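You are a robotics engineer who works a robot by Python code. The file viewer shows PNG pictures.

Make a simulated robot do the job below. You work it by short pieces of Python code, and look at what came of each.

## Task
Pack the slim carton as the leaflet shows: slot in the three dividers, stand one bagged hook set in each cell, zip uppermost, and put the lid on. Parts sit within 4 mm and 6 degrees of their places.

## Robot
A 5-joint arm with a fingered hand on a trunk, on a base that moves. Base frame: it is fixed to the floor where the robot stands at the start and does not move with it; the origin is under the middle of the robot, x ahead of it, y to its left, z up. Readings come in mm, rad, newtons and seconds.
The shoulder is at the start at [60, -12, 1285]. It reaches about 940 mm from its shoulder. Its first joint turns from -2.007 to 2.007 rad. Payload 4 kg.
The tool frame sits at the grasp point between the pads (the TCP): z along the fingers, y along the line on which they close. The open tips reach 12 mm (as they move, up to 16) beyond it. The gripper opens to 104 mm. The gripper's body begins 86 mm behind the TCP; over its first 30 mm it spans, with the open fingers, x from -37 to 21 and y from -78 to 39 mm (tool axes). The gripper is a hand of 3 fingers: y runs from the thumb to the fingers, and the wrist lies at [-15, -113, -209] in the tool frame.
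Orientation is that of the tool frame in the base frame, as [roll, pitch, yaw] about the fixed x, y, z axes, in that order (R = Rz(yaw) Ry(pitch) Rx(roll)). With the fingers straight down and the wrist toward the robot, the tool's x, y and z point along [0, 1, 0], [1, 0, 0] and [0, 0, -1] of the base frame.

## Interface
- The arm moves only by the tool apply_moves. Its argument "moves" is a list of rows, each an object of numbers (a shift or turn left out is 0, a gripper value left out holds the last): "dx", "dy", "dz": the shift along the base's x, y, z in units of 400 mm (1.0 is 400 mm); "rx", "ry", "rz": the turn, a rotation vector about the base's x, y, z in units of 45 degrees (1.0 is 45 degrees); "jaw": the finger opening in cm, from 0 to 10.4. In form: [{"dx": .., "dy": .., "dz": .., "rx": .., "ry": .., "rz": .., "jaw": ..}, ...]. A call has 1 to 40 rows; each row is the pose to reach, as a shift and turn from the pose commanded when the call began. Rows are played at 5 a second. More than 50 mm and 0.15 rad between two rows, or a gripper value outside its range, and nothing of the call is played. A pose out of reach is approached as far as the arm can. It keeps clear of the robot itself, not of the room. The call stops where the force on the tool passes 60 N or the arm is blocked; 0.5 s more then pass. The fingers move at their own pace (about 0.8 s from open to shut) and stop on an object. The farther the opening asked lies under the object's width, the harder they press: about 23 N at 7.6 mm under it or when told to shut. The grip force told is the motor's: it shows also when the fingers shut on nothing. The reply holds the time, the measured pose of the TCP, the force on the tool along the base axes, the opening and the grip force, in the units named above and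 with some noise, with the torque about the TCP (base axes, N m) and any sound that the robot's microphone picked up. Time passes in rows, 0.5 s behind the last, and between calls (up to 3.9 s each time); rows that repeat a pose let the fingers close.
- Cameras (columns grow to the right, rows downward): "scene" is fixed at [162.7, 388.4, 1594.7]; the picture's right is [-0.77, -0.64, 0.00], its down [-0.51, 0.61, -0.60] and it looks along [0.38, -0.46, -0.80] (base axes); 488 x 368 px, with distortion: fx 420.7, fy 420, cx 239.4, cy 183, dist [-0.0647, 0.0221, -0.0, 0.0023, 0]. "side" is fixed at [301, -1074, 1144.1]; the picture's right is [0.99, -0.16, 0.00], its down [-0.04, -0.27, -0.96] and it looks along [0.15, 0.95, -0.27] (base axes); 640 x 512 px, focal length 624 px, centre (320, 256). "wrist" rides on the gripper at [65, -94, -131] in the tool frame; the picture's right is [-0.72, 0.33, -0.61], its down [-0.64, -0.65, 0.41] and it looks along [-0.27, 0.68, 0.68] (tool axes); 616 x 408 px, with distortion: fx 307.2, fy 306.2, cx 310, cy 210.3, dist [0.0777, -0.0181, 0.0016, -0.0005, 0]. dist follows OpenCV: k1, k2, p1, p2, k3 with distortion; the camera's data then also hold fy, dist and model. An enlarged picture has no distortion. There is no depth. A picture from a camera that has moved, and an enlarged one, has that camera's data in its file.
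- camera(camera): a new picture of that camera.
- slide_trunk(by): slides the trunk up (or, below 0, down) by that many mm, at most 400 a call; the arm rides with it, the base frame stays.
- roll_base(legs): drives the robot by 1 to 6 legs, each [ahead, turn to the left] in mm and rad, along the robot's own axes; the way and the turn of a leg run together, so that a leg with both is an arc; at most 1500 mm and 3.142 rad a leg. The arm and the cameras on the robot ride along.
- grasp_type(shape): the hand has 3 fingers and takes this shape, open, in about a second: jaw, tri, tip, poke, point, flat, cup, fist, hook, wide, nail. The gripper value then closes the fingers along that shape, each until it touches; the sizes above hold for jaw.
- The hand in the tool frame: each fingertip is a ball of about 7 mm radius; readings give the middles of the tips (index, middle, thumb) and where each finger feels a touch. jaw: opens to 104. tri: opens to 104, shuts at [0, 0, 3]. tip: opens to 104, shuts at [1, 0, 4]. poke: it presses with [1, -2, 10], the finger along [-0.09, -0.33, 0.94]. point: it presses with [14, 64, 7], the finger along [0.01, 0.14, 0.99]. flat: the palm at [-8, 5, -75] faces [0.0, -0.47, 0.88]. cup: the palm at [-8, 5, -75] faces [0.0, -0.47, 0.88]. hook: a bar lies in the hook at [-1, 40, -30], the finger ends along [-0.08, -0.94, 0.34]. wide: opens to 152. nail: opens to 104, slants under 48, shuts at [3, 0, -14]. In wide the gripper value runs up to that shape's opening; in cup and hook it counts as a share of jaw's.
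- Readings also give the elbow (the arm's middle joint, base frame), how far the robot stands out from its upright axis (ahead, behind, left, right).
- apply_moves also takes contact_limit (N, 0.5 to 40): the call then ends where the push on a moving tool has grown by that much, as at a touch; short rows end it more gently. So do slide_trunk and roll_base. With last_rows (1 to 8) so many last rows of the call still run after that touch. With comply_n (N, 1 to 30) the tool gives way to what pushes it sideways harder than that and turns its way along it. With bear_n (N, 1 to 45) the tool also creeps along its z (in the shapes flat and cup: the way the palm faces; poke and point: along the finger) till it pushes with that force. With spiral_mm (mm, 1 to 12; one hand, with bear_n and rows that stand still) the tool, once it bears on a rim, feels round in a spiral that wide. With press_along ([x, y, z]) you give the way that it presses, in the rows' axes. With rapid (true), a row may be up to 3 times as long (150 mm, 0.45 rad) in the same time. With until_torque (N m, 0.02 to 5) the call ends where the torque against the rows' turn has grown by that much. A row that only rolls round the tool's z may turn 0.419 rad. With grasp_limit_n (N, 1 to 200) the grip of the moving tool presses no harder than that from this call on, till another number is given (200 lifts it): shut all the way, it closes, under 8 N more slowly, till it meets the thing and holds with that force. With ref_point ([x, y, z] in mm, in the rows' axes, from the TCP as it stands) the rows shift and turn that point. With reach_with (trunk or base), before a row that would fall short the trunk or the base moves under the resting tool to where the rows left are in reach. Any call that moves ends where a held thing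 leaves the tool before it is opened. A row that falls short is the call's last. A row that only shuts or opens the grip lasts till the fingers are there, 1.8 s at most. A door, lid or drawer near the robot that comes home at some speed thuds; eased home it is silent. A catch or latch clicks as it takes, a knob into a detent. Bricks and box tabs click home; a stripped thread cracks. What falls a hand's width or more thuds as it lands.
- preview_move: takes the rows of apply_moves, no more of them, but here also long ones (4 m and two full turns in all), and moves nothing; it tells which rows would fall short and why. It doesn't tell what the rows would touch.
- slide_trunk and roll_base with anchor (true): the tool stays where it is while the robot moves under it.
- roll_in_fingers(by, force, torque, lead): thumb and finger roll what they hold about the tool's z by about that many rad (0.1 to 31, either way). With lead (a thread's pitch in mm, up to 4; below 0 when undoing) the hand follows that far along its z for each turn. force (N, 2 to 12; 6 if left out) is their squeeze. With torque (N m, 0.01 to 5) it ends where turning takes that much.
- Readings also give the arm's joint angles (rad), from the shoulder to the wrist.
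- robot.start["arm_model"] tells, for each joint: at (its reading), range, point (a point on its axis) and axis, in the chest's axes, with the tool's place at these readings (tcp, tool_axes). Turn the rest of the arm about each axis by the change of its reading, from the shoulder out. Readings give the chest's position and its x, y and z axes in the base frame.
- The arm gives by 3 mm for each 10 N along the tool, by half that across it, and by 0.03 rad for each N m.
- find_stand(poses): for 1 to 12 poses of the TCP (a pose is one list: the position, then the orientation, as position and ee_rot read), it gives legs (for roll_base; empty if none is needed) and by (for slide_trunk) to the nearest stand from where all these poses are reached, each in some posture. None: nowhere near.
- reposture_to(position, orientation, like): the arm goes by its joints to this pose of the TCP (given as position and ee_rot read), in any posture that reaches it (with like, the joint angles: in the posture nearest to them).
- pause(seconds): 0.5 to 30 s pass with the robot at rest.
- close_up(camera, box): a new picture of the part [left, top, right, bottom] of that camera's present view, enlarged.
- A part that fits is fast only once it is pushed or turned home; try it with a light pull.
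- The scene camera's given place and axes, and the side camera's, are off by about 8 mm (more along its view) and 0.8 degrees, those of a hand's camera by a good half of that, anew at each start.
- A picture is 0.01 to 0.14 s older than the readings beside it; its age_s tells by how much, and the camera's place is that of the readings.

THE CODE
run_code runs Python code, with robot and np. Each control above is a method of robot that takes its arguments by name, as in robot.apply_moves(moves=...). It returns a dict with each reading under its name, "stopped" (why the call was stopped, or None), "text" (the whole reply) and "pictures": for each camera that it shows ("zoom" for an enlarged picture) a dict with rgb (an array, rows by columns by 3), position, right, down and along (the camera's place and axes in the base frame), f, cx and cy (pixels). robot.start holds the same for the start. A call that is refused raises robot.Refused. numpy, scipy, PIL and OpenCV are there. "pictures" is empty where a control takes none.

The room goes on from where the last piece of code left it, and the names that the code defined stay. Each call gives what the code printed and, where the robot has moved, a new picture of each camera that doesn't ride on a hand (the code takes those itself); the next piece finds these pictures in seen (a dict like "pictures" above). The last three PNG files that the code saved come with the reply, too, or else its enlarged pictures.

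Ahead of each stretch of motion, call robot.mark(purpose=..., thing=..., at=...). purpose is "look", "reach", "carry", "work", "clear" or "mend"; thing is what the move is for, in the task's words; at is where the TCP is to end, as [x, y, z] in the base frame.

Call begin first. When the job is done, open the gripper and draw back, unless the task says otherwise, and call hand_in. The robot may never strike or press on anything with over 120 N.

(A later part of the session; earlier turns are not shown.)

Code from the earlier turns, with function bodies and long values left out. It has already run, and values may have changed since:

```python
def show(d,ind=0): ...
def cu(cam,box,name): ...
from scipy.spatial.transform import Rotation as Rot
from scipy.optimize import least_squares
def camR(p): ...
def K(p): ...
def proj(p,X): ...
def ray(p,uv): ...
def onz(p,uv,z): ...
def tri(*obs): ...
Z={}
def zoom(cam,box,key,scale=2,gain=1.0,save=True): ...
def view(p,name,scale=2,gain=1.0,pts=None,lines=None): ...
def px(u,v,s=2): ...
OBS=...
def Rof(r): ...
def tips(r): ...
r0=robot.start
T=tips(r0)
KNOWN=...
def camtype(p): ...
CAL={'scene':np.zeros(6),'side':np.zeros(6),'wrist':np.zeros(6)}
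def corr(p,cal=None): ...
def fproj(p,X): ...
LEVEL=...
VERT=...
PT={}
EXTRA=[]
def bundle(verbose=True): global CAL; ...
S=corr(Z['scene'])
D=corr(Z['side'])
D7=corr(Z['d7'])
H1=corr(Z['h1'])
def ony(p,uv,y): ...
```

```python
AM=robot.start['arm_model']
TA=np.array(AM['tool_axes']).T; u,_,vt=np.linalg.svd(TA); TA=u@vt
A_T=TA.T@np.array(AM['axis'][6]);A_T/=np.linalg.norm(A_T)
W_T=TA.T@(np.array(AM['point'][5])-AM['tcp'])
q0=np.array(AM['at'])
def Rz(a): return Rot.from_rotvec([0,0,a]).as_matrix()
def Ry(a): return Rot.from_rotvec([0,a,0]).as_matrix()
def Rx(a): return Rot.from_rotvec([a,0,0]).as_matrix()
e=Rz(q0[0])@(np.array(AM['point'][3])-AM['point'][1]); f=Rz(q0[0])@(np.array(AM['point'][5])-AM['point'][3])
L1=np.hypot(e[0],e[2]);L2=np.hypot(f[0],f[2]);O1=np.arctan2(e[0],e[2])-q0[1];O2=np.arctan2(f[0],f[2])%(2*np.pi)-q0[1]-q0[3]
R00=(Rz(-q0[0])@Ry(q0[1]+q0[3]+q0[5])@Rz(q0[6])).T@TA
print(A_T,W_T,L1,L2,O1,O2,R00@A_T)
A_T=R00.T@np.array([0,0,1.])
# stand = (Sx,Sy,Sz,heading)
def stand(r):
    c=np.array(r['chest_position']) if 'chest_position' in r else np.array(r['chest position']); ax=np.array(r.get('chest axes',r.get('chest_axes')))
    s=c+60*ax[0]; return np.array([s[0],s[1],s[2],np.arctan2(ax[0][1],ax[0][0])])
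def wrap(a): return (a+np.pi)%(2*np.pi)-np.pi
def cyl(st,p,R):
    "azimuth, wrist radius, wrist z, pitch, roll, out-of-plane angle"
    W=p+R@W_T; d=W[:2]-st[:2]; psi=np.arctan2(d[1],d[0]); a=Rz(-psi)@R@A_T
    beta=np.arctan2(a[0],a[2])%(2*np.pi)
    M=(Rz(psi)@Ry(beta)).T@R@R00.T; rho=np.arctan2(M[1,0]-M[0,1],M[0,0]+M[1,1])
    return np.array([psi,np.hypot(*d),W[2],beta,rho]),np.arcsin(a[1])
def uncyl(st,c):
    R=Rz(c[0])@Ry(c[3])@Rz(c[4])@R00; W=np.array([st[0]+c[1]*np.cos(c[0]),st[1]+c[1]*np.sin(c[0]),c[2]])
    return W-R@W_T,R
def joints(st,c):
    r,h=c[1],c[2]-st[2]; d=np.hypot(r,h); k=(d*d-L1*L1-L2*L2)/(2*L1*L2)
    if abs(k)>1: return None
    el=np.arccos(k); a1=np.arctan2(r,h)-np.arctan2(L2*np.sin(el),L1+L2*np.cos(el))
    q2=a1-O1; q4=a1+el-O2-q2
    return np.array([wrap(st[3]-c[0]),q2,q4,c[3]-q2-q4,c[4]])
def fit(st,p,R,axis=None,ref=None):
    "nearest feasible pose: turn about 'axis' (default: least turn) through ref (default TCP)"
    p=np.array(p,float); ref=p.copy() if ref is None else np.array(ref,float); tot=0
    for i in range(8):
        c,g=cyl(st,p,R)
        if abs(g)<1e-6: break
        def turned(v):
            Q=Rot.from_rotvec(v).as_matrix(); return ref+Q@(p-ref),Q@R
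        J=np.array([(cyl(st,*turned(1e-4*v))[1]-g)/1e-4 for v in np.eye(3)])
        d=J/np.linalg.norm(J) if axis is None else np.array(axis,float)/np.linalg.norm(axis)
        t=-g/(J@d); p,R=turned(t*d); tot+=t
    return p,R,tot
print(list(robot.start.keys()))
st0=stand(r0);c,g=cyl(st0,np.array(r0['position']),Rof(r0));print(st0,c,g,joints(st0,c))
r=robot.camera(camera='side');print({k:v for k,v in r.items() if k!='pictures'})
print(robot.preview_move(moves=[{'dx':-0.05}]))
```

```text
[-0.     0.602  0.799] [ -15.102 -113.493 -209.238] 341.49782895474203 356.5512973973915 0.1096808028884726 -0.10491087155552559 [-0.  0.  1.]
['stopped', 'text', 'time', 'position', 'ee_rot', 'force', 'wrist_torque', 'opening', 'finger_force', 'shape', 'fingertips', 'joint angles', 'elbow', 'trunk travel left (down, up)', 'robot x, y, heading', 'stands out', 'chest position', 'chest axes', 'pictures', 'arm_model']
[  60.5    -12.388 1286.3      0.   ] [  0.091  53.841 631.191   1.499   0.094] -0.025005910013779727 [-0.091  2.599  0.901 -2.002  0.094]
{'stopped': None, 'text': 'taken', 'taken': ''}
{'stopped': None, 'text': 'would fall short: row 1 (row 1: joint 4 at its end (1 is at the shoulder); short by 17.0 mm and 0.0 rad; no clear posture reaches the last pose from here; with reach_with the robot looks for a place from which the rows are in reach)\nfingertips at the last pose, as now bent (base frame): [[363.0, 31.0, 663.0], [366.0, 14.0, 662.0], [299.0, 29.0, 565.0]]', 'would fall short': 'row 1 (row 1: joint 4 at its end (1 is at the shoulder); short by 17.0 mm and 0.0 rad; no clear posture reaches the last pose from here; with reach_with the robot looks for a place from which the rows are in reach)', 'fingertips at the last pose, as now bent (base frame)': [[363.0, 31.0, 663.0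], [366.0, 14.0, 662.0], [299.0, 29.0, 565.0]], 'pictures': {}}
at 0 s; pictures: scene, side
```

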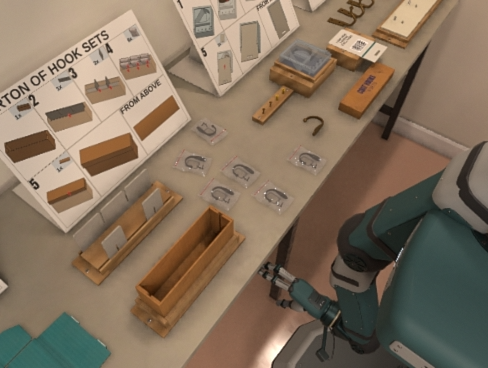

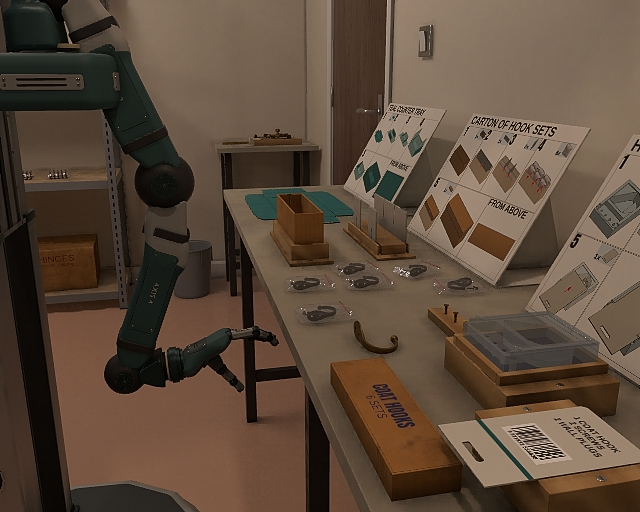

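```python
from scipy.interpolate import PchipInterpolator
YAW=np.radians(3.97); EX=Rz(YAW)[:,0]; EY=Rz(YAW)[:,1]; EZ=np.array([0,0,1.])
RDOWN=np.array([[0,1,0],[1,0,0],[0,0,-1.]]).T
def ang(Ra,Rb): return np.linalg.norm(Rot.from_matrix(Ra@Rb.T).as_rotvec())
def resample(P,step=35,rstep=0.11,v0=0.3,v1=0.25):
    "P: dense list of poses -> rows with eased speed"
    d=np.array([0]+[max(np.linalg.norm(P[i+1][0]-P[i][0])/step,ang(P[i+1][1],P[i][1])/rstep,1e-9) for i in range(len(P)-1)]); s=np.cumsum(d)
    v=np.minimum(1,np.minimum(np.sqrt(v0**2+0.6*s),np.sqrt(v1**2+0.45*(s[-1]-s))))
    t=np.concatenate([[0],np.cumsum(d[1:]/(0.5*(v[1:]+v[:-1])))]); n=max(1,int(np.ceil(t[-1])))
    return np.interp(np.linspace(0,t[-1],n+1)[1:],t,np.arange(len(P)))/(len(P)-1)
def cpath(st,poses,**kw):
    "smooth path through poses (p,R) or cyl arrays, feasible for the 5-joint arm"
    C=np.array([cyl(st,*q)[0] if isinstance(q,tuple) else np.array(q,float) for q in poses])
    C[:,0]=st[3]+wrap(C[:,0]-st[3])
    Q=[uncyl(st,c) for c in C]
    s=np.cumsum([0]+[np.linalg.norm(Q[i+1][0]-Q[i][0])+200*ang(Q[i+1][1],Q[i][1])+1e-3 for i in range(len(Q)-1)]); s/=s[-1]
    F=PchipInterpolator(s,np.c_[C,np.array([q[0] for q in Q])]) 
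    def at(u):
        v=F(u); return uncyl(st,v[:5])
    return [at(u) for u in resample([at(u) for u in np.linspace(0,1,400)],**kw)]
def lpath(st,poses,axis=None,**kw):
    "TCP on a smooth curve through the poses; orientation fitted to the arm"
    from scipy.spatial.transform import Slerp
    s=np.cumsum([0]+[np.linalg.norm(poses[i+1][0]-poses[i][0])+200*ang(poses[i+1][1],poses[i][1])+1e-3 for i in range(len(poses)-1)]); s/=s[-1]
    R0=poses[0][1]
    F=PchipInterpolator(s,np.array([np.r_[p,Rot.from_matrix(R@R0.T).as_rotvec()] for p,R in poses]))
    def at(u):
        v=F(u); return v[:3],Rot.from_rotvec(v[3:]).as_matrix()@R0
    return [fit(st,*at(u),axis=axis)[:2] for u in resample([at(u) for u in np.linspace(0,1,200)],**kw)]
def rows(base,P,jaw=None):
    out=[]
    for i,(p,R) in enumerate(P):
        d=(p-base[0])/400; w=Rot.from_matrix(R@base[1].T).as_rotvec()/(np.pi/4)
        row=dict(dx=float(d[0]),dy=float(d[1]),dz=float(d[2]),rx=float(w[0]),ry=float(w[1]),rz=float(w[2]))
        if jaw is not None:
            j=jaw[i] if hasattr(jaw,'__len__') else jaw
            if j is not None: row['jaw']=float(j)/10
        out.append(row)
    return out
def tostand(sa,sb,q):
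    Q=Rz(sb[3]-sa[3]); return sb[:3]+Q@(q[0]-sa[:3]),Q@q[1]
def table(st,P,every=1):
    for p,R in P[::every]+([P[-1]] if (len(P)-1)%every else []):
        c,g=cyl(st,p,R); j=joints(st,c); print(p.round(0),'W',(p+R@W_T).round(0),None if j is None else j.round(2))
LAST=r0; CMD=(np.array(r0['position']),Rof(r0)); ST=stand(r0)
stL=np.array([37,130.7,1286,np.pi/2])
LC=(PT['L_top_p']+PT['L_top_m'])/2
Rg=Rz(YAW)@RDOWN
pre=fit(stL,LC+[0,0,45],Rg)[:2]
c0=np.array([stL[3]+0.068,54,633,1.5,0.098])
P=cpath(stL,[c0,[stL[3]+0.03,230,740,1.95,0.05],[stL[3]-0.25,390,1000,2.3,0],[0.75,460,1190,2.45,0],fit(stL,LC+[-10,40,85],Rg,axis=EZ)[:2],pre],step=44,rstep=.13)
print(len(P));table(stL,P,2)
print(robot.preview_move(moves=rows(CMD,[tostand(stL,ST,q) for q in P][:40]))['text'])
```

```text
31
[ -2. 438. 612.] W [ 32. 204. 641.] [-0.07  2.53  0.97 -1.95  0.09]
[ -2. 509. 604.] W [ 28. 286. 683.] [-0.06  2.3   1.15 -1.69  0.07]
[ 13. 582. 634.] W [ 33. 382. 763.] [-0.02  1.98  1.39 -1.37  0.04]
[ 51. 625. 696.] W [ 56. 444. 852.] [ 0.06  1.69  1.61 -1.16  0.02]
[101. 650. 761.] W [ 91. 485. 933.] [ 0.15  1.45  1.75 -0.97  0.01]
[160. 660. 820.] W [ 137.  509. 1004.] [ 0.26  1.26  1.83 -0.78 -0.  ]
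[226. 654. 874.] W [ 188.  516. 1065.] [ 0.37  1.09  1.88 -0.62 -0.  ]
[294. 634. 922.] W [ 242.  509. 1119.] [ 0.5   0.96  1.91 -0.48 -0.  ]
[362. 602. 962.] W [ 298.  489. 1162.] [ 0.63  0.86  1.92 -0.35  0.  ]
[430. 557. 985.] W [ 355.  458. 1188.] [ 0.77  0.81  1.89 -0.26 -0.  ]
[494. 501. 985.] W [ 407.  415. 1190.] [ 0.92  0.82  1.85 -0.21 -0.  ]
[548. 435. 983.] W [ 452.  364. 1190.] [ 1.06  0.84  1.82 -0.18 -0.  ]
[591. 361. 980.] W [ 489.  306. 1189.] [ 1.2   0.85  1.78 -0.15 -0.  ]
[624. 283. 978.] W [ 517.  242. 1187.] [ 1.34  0.87  1.75 -0.13 -0.  ]
[645. 213. 967.] W [ 534.  186. 1176.] [ 1.46  0.91  1.71 -0.12 -0.  ]
[651. 189. 936.] W [ 539.  166. 1145.] [ 1.5   0.99  1.66 -0.16  0.  ]
every row is in reach
fingertips at the last pose, as now bent (base frame): [[129.0, -684.0, 934.0], [112.0, -686.0, 933.0], [115.0, -567.0, 935.0]]
at 0 s; pictures: scene, side
```

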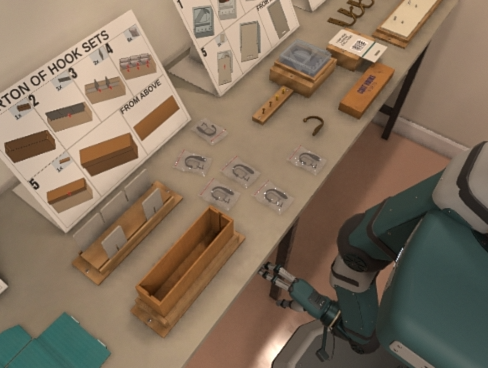

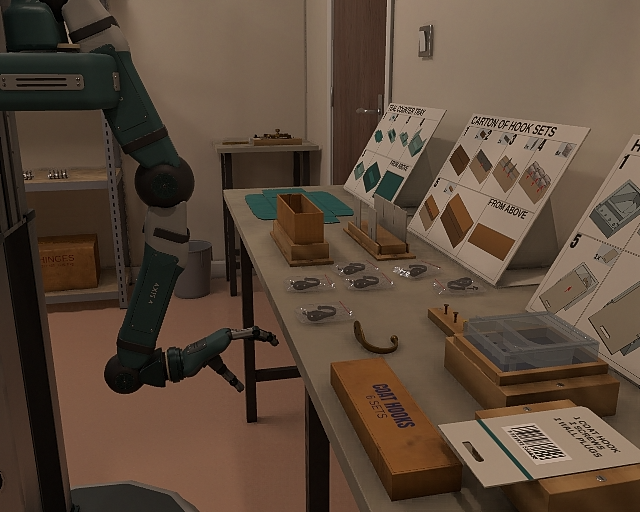

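```python
LOG=[]
def brief(r):
    keys=['stopped','time','position','ee_rot','force','wrist_torque','opening','finger_force','fingertips','joint angles','robot x, y, heading','chest position']
    print({k:r.get(k) for k in keys}); 
    ex={k:v for k,v in r.items() if k not in keys+['text','pictures','shape','elbow','trunk travel left (down, up)','stands out','chest axes']}
    if ex: print('  ',ex)
def meas(r=None):
    r=r or LAST; return np.array(r['position']),Rof(r)
def sync(r):
    global LAST,CMD,ST
    LAST=r; LOG.append(r['text']); CMD=meas(r); ST=stand(r)
def drive(legs,**kw):
    r=robot.roll_base(legs=[[float(a),float(b)] for a,b in legs],**kw); sync(r); brief(r); print('stand',ST, r['stands out']); return r
def go(P,jaw=None,quiet=False,**kw):
    global LAST,CMD,ST
    r=None
    for i in range(0,len(P),40):
        j=jaw[i:i+40] if hasattr(jaw,'__len__') else jaw
        r=robot.apply_moves(moves=rows(CMD,P[i:i+40],j),**kw); LAST=r; LOG.append(r['text'])
        if r['stopped']: CMD=meas(r); break
        CMD=P[i:i+40][-1]
    if not quiet:
        brief(r); p,R=meas(r); print('  err',(p-P[-1][0]).round(1),np.degrees(Rot.from_matrix(R@P[-1][1].T).as_rotvec()).round(2),'stand now',stand(r))
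    return r
def mark(purpose,thing,at): robot.mark(purpose=purpose,thing=thing,at=[float(round(a,1)) for a in at])
def wpic(key,scale=2,gain=1.0,box=None,**kw):
    p=(robot.camera(camera='wrist')['pictures']['wrist'] if box is None else robot.close_up(camera='wrist',box=[int(b) for b in box])['pictures']['zoom'])
    Z[key]=dict(p,Rt=Rof(LAST),pt=np.array(LAST['position'])); view(corr(Z[key]),key,scale,gain,**kw); return Z[key]
mark('reach','long divider',LC-[0,0,12])
r=drive([[0,0.75],[96.5,0.82]])
```

```text
{'stopped': None, 'time': 4.6, 'position': [-3.1, 424.2, 616.5], 'ee_rot': [2.145, -0.097, -3.062], 'force': [-0.6, 0.2, 0.4], 'wrist_torque': [-0.03, -0.02, -0.01], 'opening': 103.5, 'finger_force': 0.1, 'fingertips': [[6.0, 58.0, 2.6], [-11.3, 58.8, 4.1], [-0.4, -58.6, 1.8]], 'joint angles': [-0.068, 2.59, 0.0, 0.916, 0.0, -2.007, 0.098], 'robot x, y, heading': [35.5, 74.8, 1.574], 'chest position': [36.8, 74.8, 1284.8]}
stand [  36.536  134.8   1284.788    1.575] [397.0, 286.0, 326.0, 326.0]
at 5 s; pictures: scene, side
```

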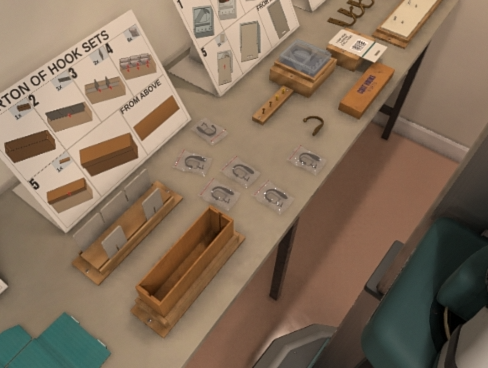

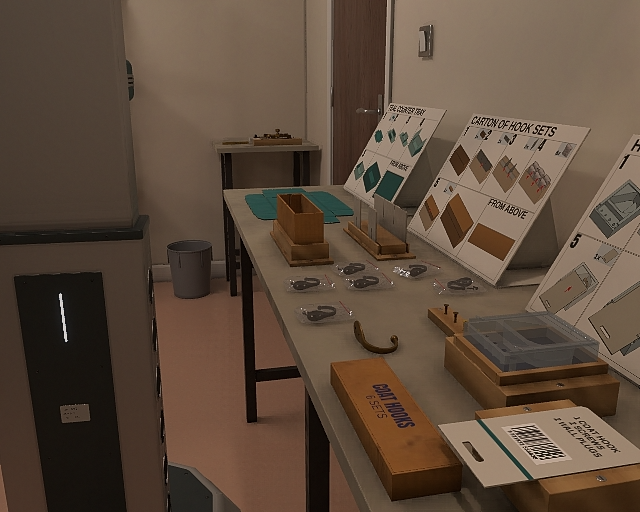

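```python
# the wrist and roll axis give the arm plane; keep grasp point on that plane's line
def online(st,p,R,d):
    "shift p along d till (p,R) is feasible"
    p=np.array(p,float)
    for i in range(6):
        g=cyl(st,p,R)[1]; g2=cyl(st,p+d,R)[1]; p=p-d*g/(g2-g)
    return p
ST[:2]=[36.2,134.8]
pg=online(ST,LC,Rg,EY);print(pg,pg-LC)
c0,g=cyl(ST,*CMD); c0[0]=ST[3]+0.068
P=cpath(ST,[c0,[ST[3]+0.03,230,740,1.95,0.05],[ST[3]-0.25,390,1000,2.3,0],[0.75,460,1190,2.45,0],fit(ST,pg+[-10,40,80],Rg,axis=EZ)[:2],(pg+[0,0,35],Rg)],step=44,rstep=.13)
jaw=[104]*(len(P)-10)+list(np.linspace(97,30,10))
r=go(P,jaw)
wpic('w1',2,1.0,pts=[PT[k] for k in PT]+list(tips(r)))
zoom('side',[335,130,455,265],'d8',save=False);view(corr(Z['d8']),'d8',2,1.8,pts=tips(r))
zoom('scene',[60,140,200,280],'s9',save=False);view(corr(Z['s9']),'s9',2,1.3,pts=tips(r))
```

```text
[650.822 192.516 890.804] [-0.259  3.734  0.   ]
{'stopped': None, 'time': 11.2, 'position': [651.6, 194.5, 925.3], 'ee_rot': [-3.14, -0.005, 1.639], 'force': [0.4, -0.3, 0.0], 'wrist_torque': [-0.01, -0.02, 0.01], 'opening': 33.0, 'finger_force': 8.4, 'fingertips': [[5.9, 22.4, 3.6], [-10.4, 22.1, 3.9], [0.2, -22.9, 2.0]], 'joint angles': [1.503, 1.016, 0.0, 1.651, 0.0, -0.169, 0.005], 'robot x, y, heading': [35.5, 74.7, 1.573], 'chest position': [36.9, 74.5, 1284.9]}
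   {"joints allow a turn about the tool's z of": [0.0, 0.0]}
  err [ 0.8  2.  -0.5] [ 0.28  0.11 -0.06] stand now [  36.678  134.5   1284.9      1.574]
at 11 s; pictures: scene, side, w1.png, d8.png, s9.png
```

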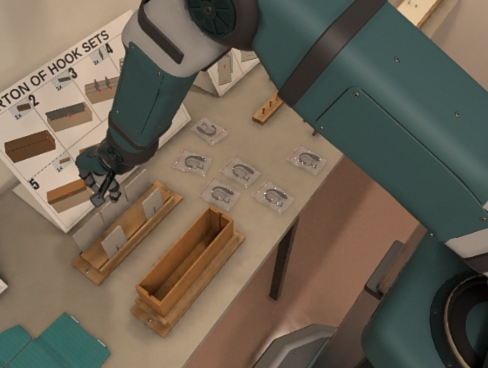

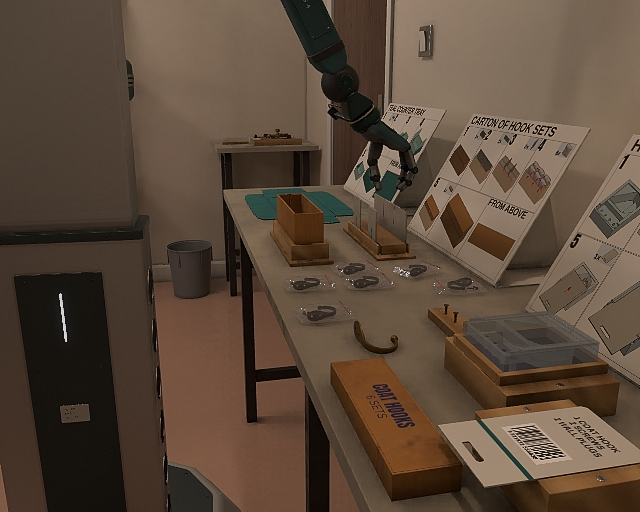

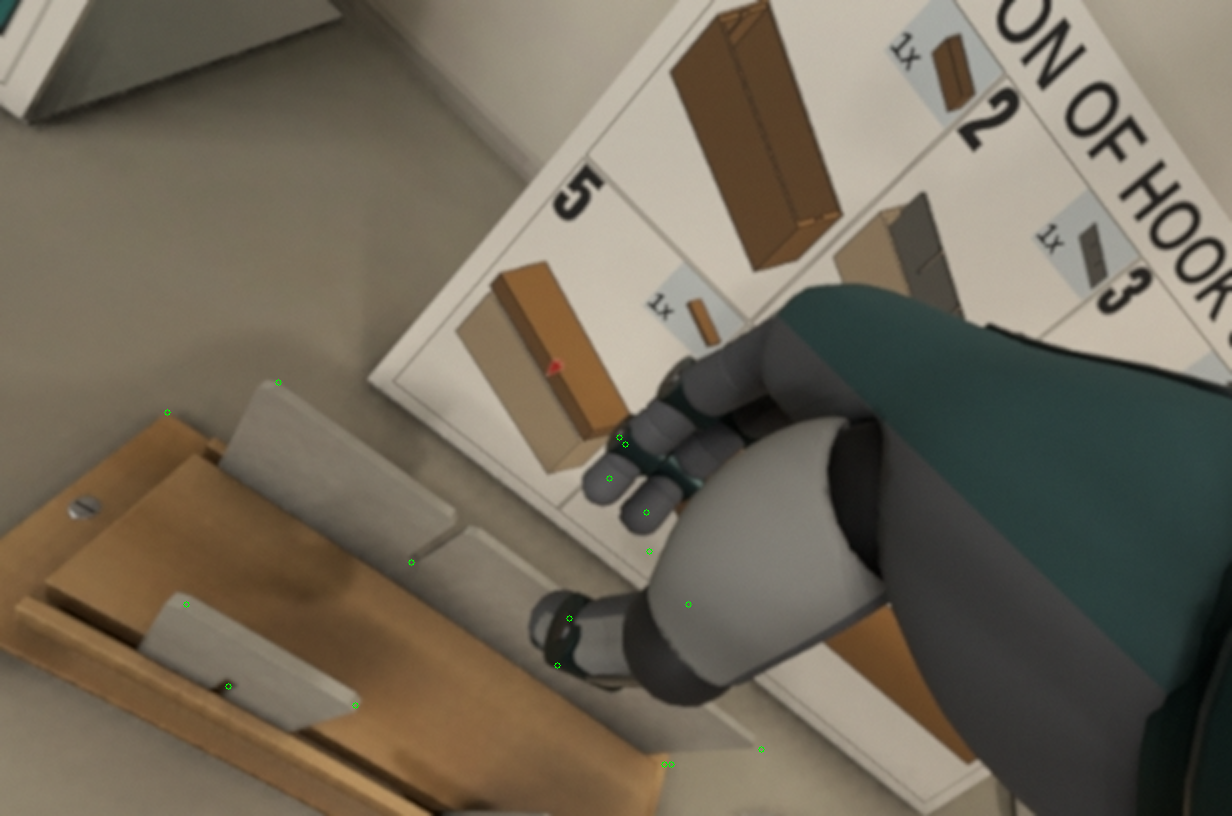

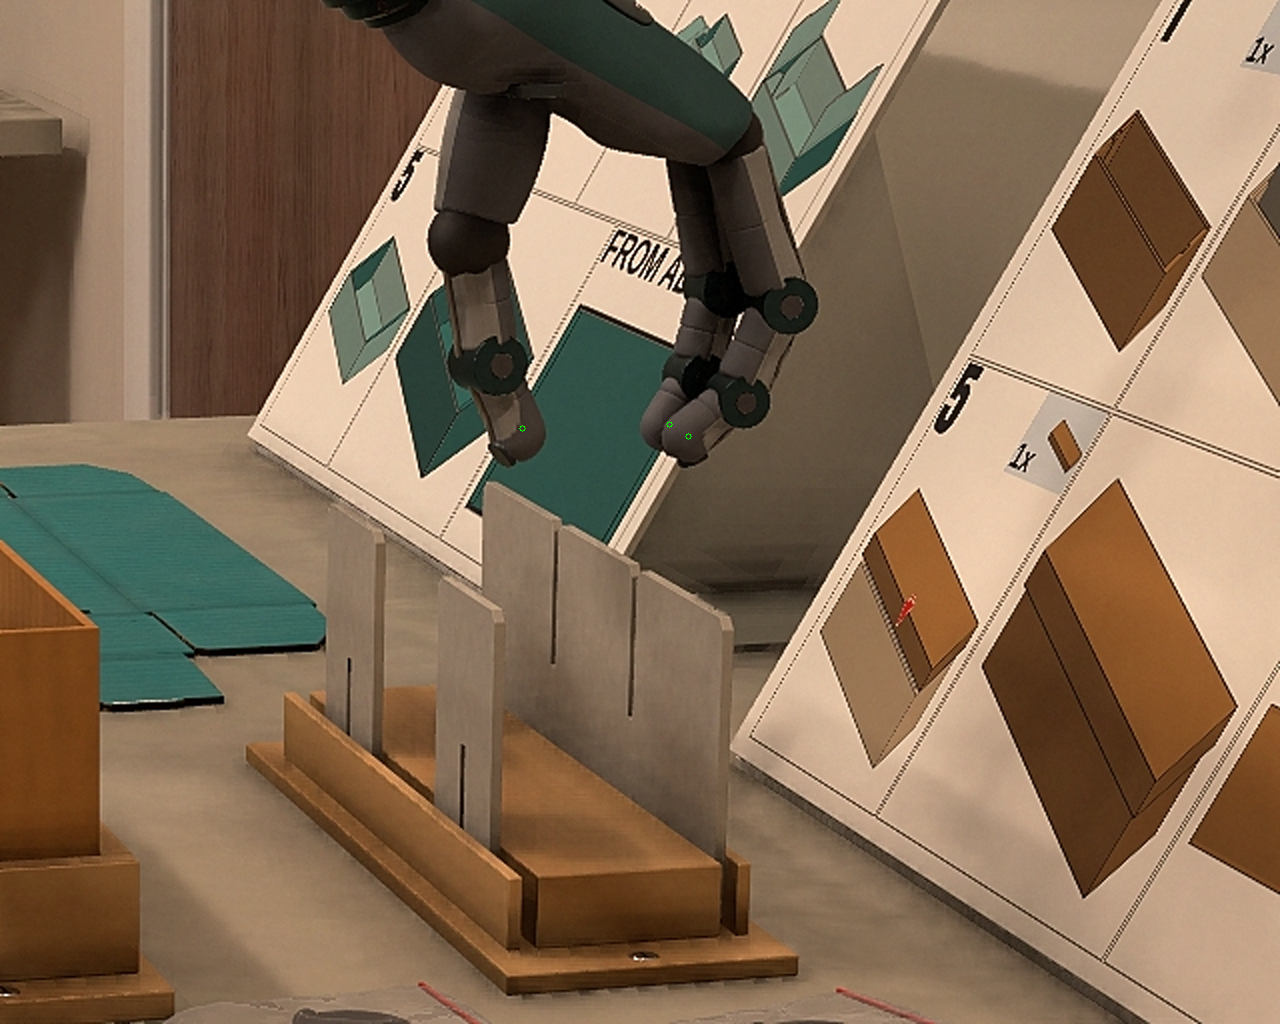

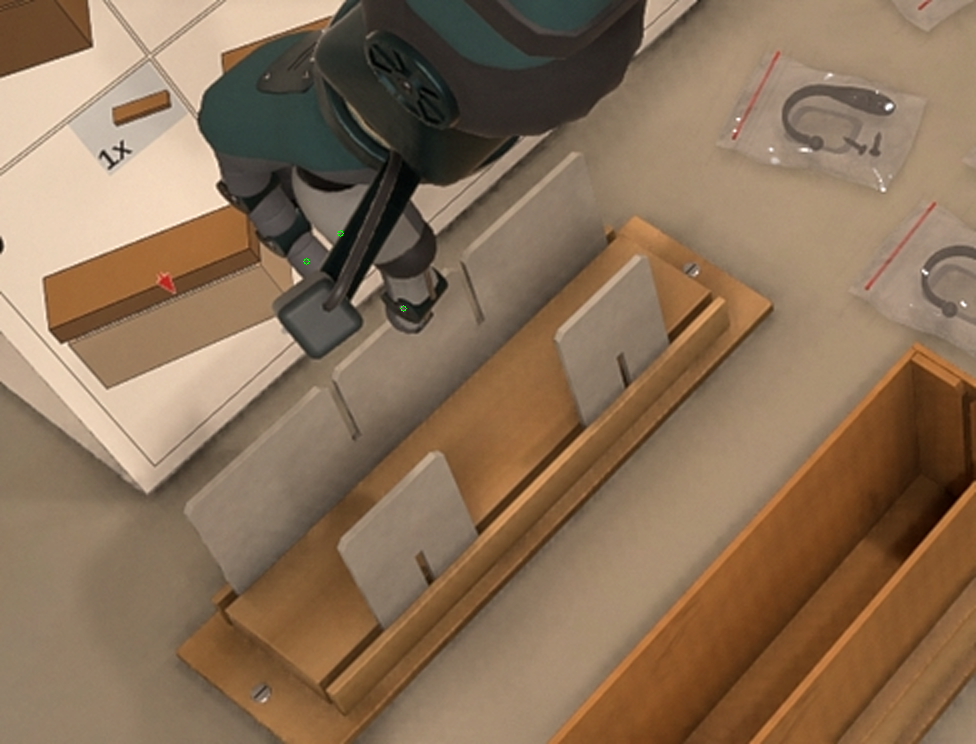

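```python
wpic('w2',2,1.2,box=[20,170,260,380])
wpic('w3',2,1.2,box=[250,200,410,400])
zoom('side',[372,160,422,210],'d9',2,1.8)
```

```text
at 11 s; pictures: w2.png, w3.png, d9.png
```

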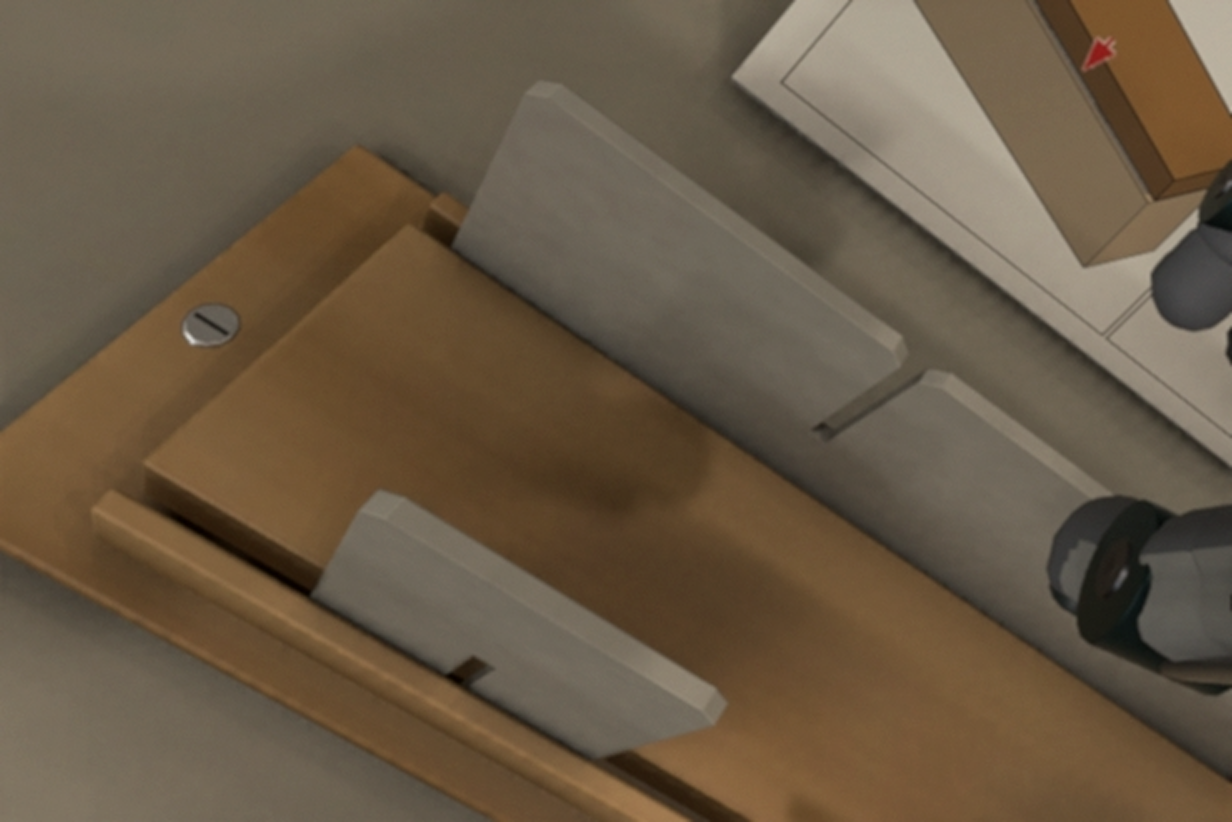

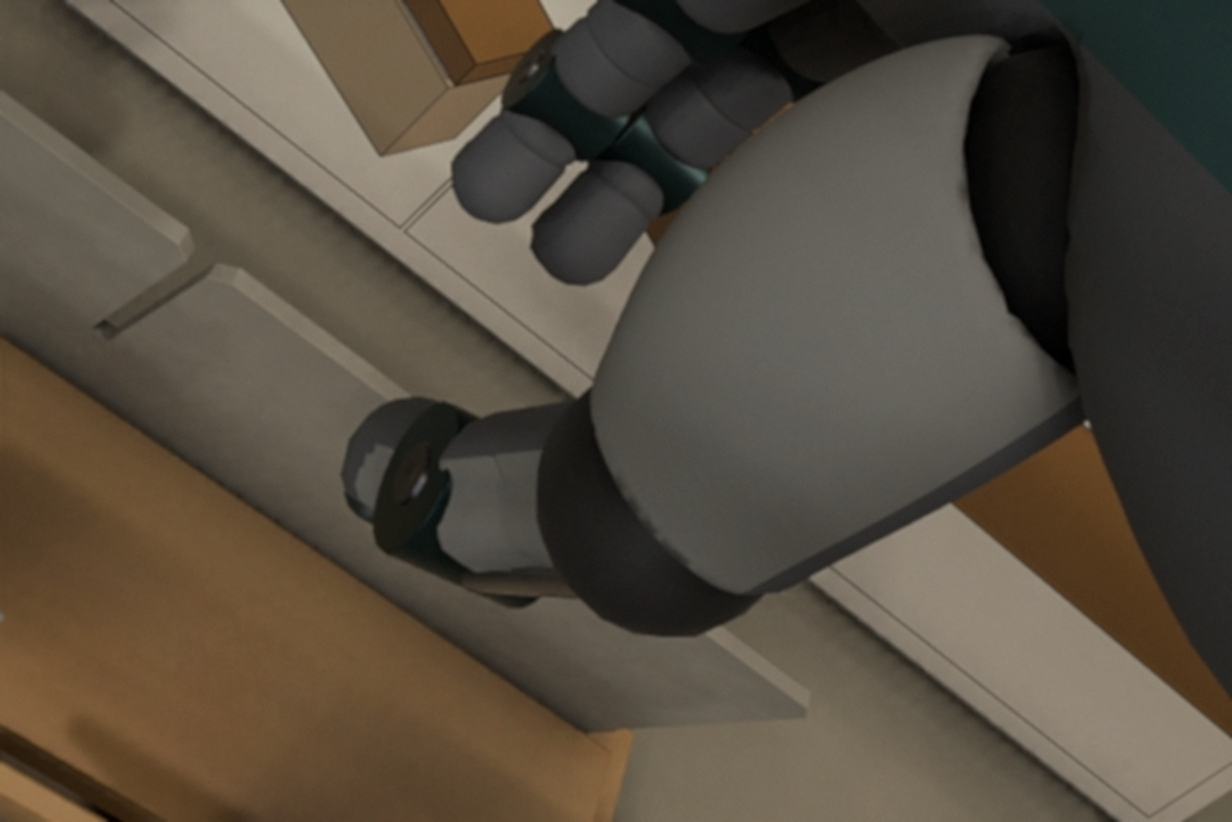

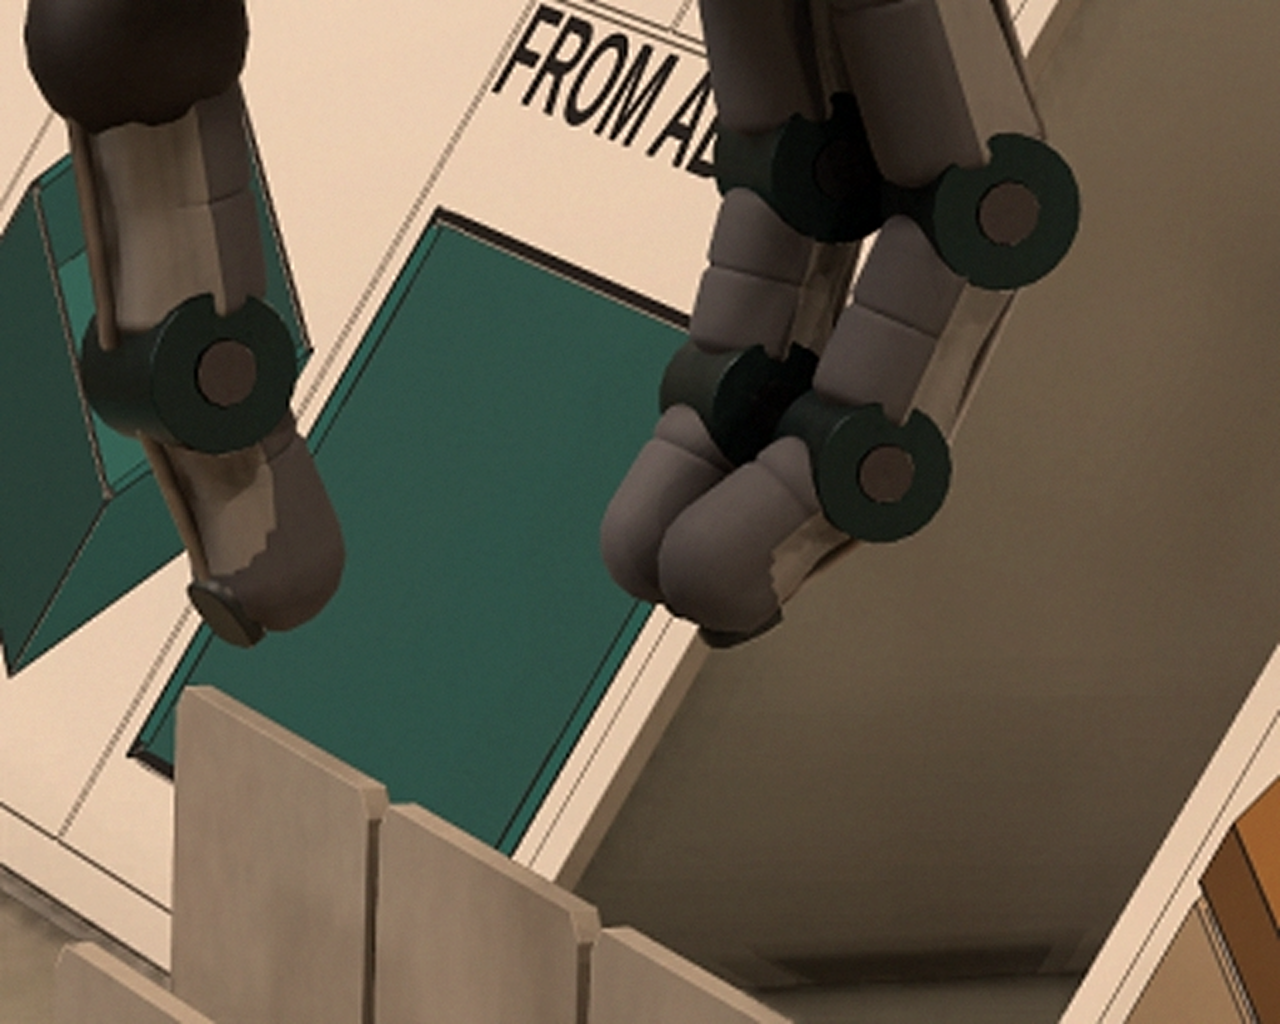

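```python
OBS['r_base_pp'].append(('w2',358,146));OBS['r_screw_p']=[('s3',321,566),('w2',211,324)]
OBS['L_top_p'].append(('w2',556,91));OBS['L_slot_p'].append(('w2',822,433));OBS['A_top_p'].append(('w2',395,509));OBS['A_top_m'].append(('w2',705,698))
OBS['L_top_m'].append(('w3',803,695))
LEVEL.append(['r_screw_p','r_screw_m'])
T=tips(LAST)
KNOWN+=[(T[0],'w3',499,175,1.0),(T[1],'w3',581,235,1.0),(T[2],'w3',400,458,1.5),(T[2],'d9',275,560,1.2),(T[1],'d9',720,565,1.2),(T[0],'d9',662,543,1.2)]
bundle()
for k in PT:
    if k[0] in 'cLAB' : print(k,PT[k].round(1))
```

```text
cost 36.1503072105012 {'scene': (array([0.1, 7.1, 5.1]), array([ 0.45, -0.49,  0.42])), 'side': (array([ 3.4, -4.9, -7.6]), array([ 0.25,  0.09, -0.09])), 'wrist': (array([ 4.6, -4.1, -4.7]), array([ 0.13,  0.05, -0.23]))}
('L_top_m', 'w3', array([0.6, 0.8]))
('L_slot_p', 'w2', array([-1.3,  0. ]))
('A_top_m', 'w2', array([0.8, 0. ]))
('known', 'h1', array([ 1.2, -0.3]))
('known', 'h1', array([0.4, 0.4]))
('known', 'h2', array([0.5, 0.2]))
('known', 'h2', array([-0.6, -0.6]))
('known', 'w0', array([-1.1,  0.4]))
('known', 'w0', array([-2.3,  0.9]))
('known', 'w0', array([ 0.3, -0.3]))
('known', 'w3', array([ 0.2, -0.7]))
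('known', 'w3', array([-0.7,  0.5]))
('known', 'w3', array([ 2.1, -0.3]))
('known', 'd9', array([ 0.2, -1.3]))
('known', 'd9', array([0.4, 0.1]))
('known', 'd9', array([ 1.2, -0.7]))
c_top_pp [474.8 284.  897.7]
c_top_mp [418.4 280.3 897.6]
c_top_pm [490.1  73.6 897.6]
c_top_mm [433.5  69.7 897.6]
c_base_mp [403.1 302.3 808.2]
c_base_mm [421.4  44.6 808.1]
L_top_p [644.7 289.2 891. ]
L_top_m [658.7  91.6 891. ]
L_slot_p [648.2 224.1 848.7]
L_slot_m [652.9 157.2 849. ]
A_top_p [591.4 262.6 891. ]
A_top_m [594.6 219.2 891. ]
B_top_p [599.2 153.  891.1]
B_top_m [602.2 109.4 891. ]
A_slot [591.3 241.4 849.2]
B_slot [599.1 131.6 849.3]
c_bot_mm [421.4  44.6 801.4]
c_bot_pm [506.   51.1 801.5]
c_base_pm [505.9  51.1 808.1]
c_base_pp [487.  308.7 808.1]
at 11 s; pictures: none, as the robot has not moved
```

```python
LC=(PT['L_top_p']+PT['L_top_m'])/2
CC=np.mean([PT['c_top_'+k] for k in ('pp','mp','pm','mm')],0)
d=PT['c_top_pp']+PT['c_top_mp']-PT['c_top_pm']-PT['c_top_mm'];YAW=np.arctan2(-d[0],d[1]);EX=Rz(YAW)[:,0];EY=Rz(YAW)[:,1]
print(LC,CC,np.degrees(YAW),(LC-CC)@EY)
ST=stand(LAST);CMD=(meas()[0],CMD[1])
Rg=Rz(YAW)@RDOWN
pg=online(ST,LC+[0,0,-3.5],Rg,EY);print(pg,(pg-LC)@EY)
P=lpath(ST,[CMD,(pg,Rg)],step=14)
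n=len(P);r=go(P+[P[-1]],[28]*(n-1)+[20,0])
print(r['text'][-400:])
zoom('side',[345,165,425,262],'d10',save=False);view(corr(Z['d10']),'d10',2,1.8,pts=tips(r))
```

```text
[651.719 190.406 890.992] [454.195 176.905 897.629] 4.139012253326664 -0.7906750187902386
[651.455 194.052 887.492] 3.6561340506470317
{'stopped': None, 'time': 14.0, 'position': [650.2, 191.4, 885.6], 'ee_rot': [-3.138, -0.001, 1.639], 'force': [1.1, -0.1, -0.9], 'wrist_torque': [0.01, -0.01, -0.05], 'opening': 0.0, 'finger_force': 23.1, 'fingertips': [[7.6, 4.0, 4.0], [-12.0, 4.2, 3.2], [1.1, -7.1, 3.7]], 'joint angles': [1.506, 1.112, 0.0, 1.599, 0.0, -0.215, 0.003], 'robot x, y, heading': [35.5, 74.7, 1.573], 'chest position': [37.0, 74.5, 1284.9]}
   {'touch': [[6.6, 1.0, 4.7], [-12.1, 0.4, 2.9], [1.4, -3.3, 3.2]], "joints allow a turn about the tool's z of": [0.0, 0.0]}
  err [-1.3 -2.7 -1.9] [ 0.04  0.21 -0.23] stand now [  36.778  134.5   1284.9      1.574]
-3.3, 3.2]]
joint angles: [1.506, 1.112, 0.0, 1.599, 0.0, -0.215, 0.003]
elbow: [358.1, 155.7, 1401.0]
joints allow a turn about the tool's z of: [0.0, 0.0]
trunk travel left (down, up): [-798.0, 192.0]
robot x, y, heading: [35.5, 74.7, 1.573]
stands out: [286.0, 286.0, 326.0, 662.0]
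chest position: [37.0, 74.5, 1284.9]
chest axes: [[-0.0037, 1.0, 0.0], [-1.0, -0.0037, 0.0002], [0.0002, 0.0, 1.0]]
at 14 s; pictures: scene, side, d10.png
```

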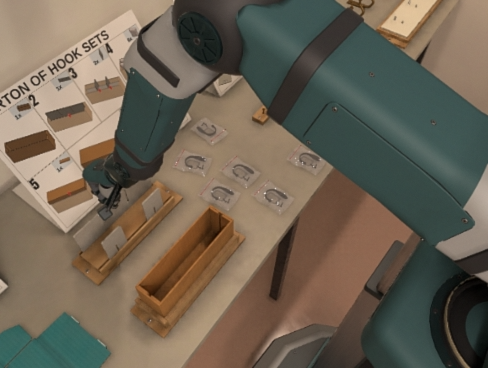

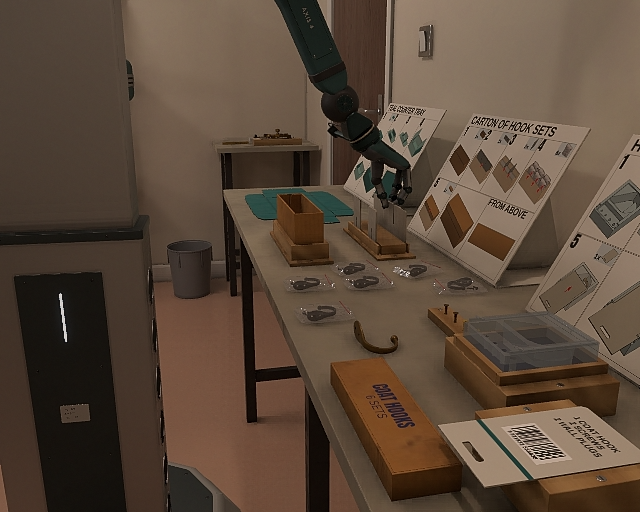

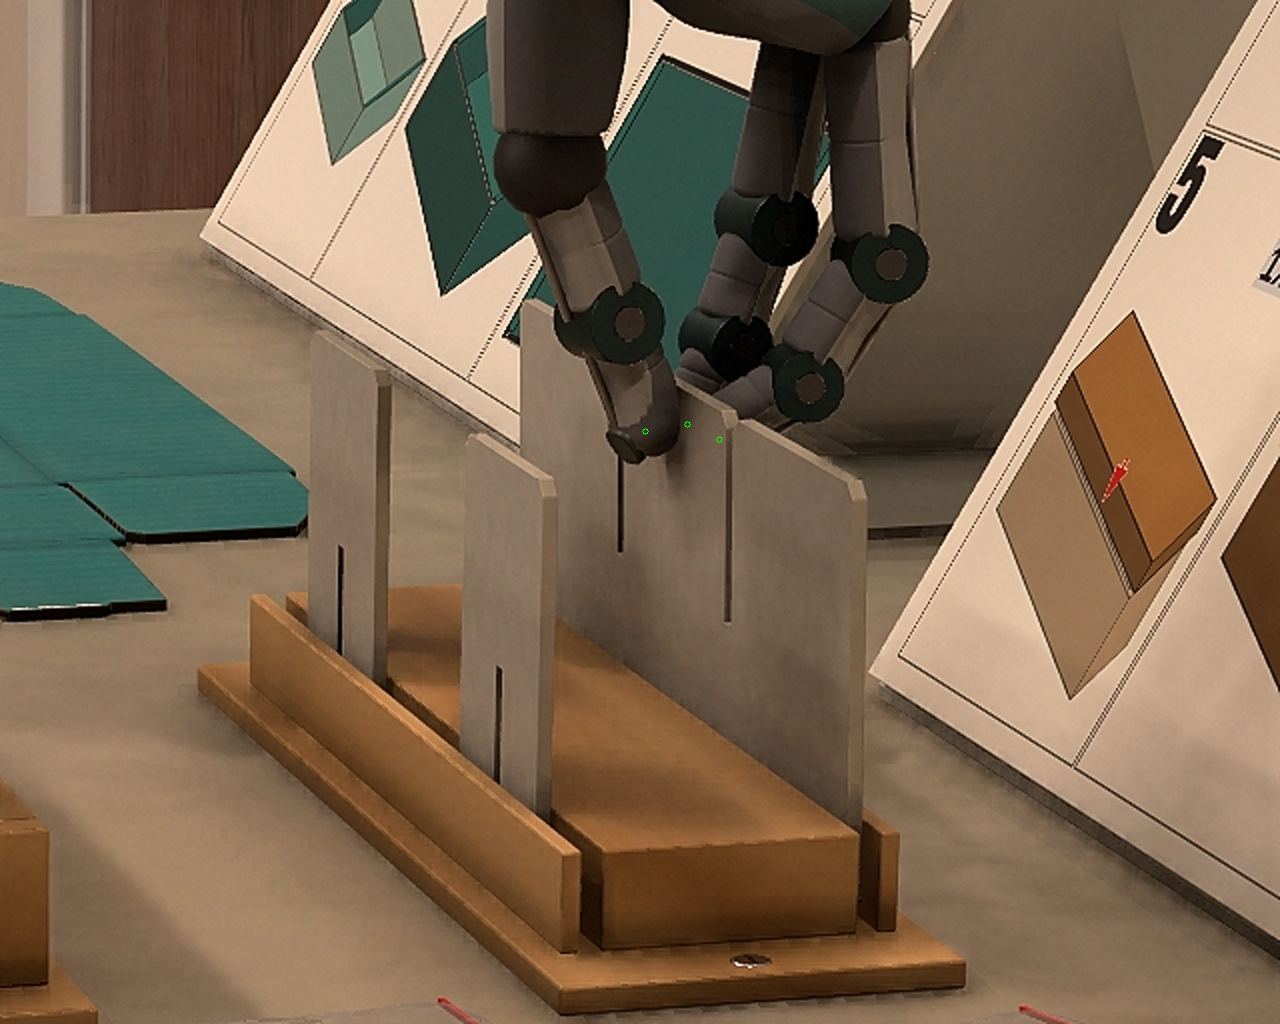

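```python
pg_m=meas()[0]; offL=LC-pg_m; print(offL@EX,offL@EY,offL[2])
home=np.r_[CC[:2],894.8]-offL
mark('carry','long divider',home+[0,0,10])
CMD=(0.5*(pg_m+CMD[0]),CMD[1])
p0=CMD[0]; above=np.r_[home[:2],987.]
P=lpath(ST,[CMD,(p0+[0,0,45],Rg),(p0+[0,0,100]-15*EX,Rg),(p0+[0,0,120]-90*EX,Rg),(above+[0,0,14]+25*EX,Rg),(above,Rg)],axis=EZ,step=28)
r=go(P,0)
zoom('side',[255,115,355,235],'d11',save=False);view(corr(Z['d11']),'d11',2,1.8,pts=tips(r))
zoom('scene',[110,170,250,320],'s10',save=False);view(corr(Z['s10']),'s10',2,1.3,pts=tips(r))
wpic('w4',2,1.1,pts=[PT[k] for k in PT if k[0]=='c'])
```

```text
1.4430513703733086 -1.1013547009715574 5.391642153184989
{'stopped': None, 'time': 17.0, 'position': [452.4, 176.9, 986.5], 'ee_rot': [3.141, 0.001, 1.637], 'force': [-0.1, -0.6, -0.3], 'wrist_torque': [-0.01, 0.04, -0.03], 'opening': 0.0, 'finger_force': 23.0, 'fingertips': [[7.6, 4.0, 4.0], [-11.5, 6.0, 2.5], [-0.3, -7.5, 3.7]], 'joint angles': [1.508, 0.606, 0.0, 2.416, 0.0, -0.527, 0.0], 'robot x, y, heading': [35.5, 74.7, 1.573], 'chest position': [36.8, 74.5, 1284.9]}
   {'touch': [[7.2, -0.1, 3.3], [-12.4, 1.3, 2.8], [0.6, -2.8, 2.9]], "joints allow a turn about the tool's z of": [0.0, 0.0]}
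  err [-0.3 -1.  -0.5] [-0.05 -0.04 -0.1 ] stand now [  36.578  134.5   1284.9      1.574]
at 17 s; pictures: scene, side, d11.png, s10.png, w4.png
```

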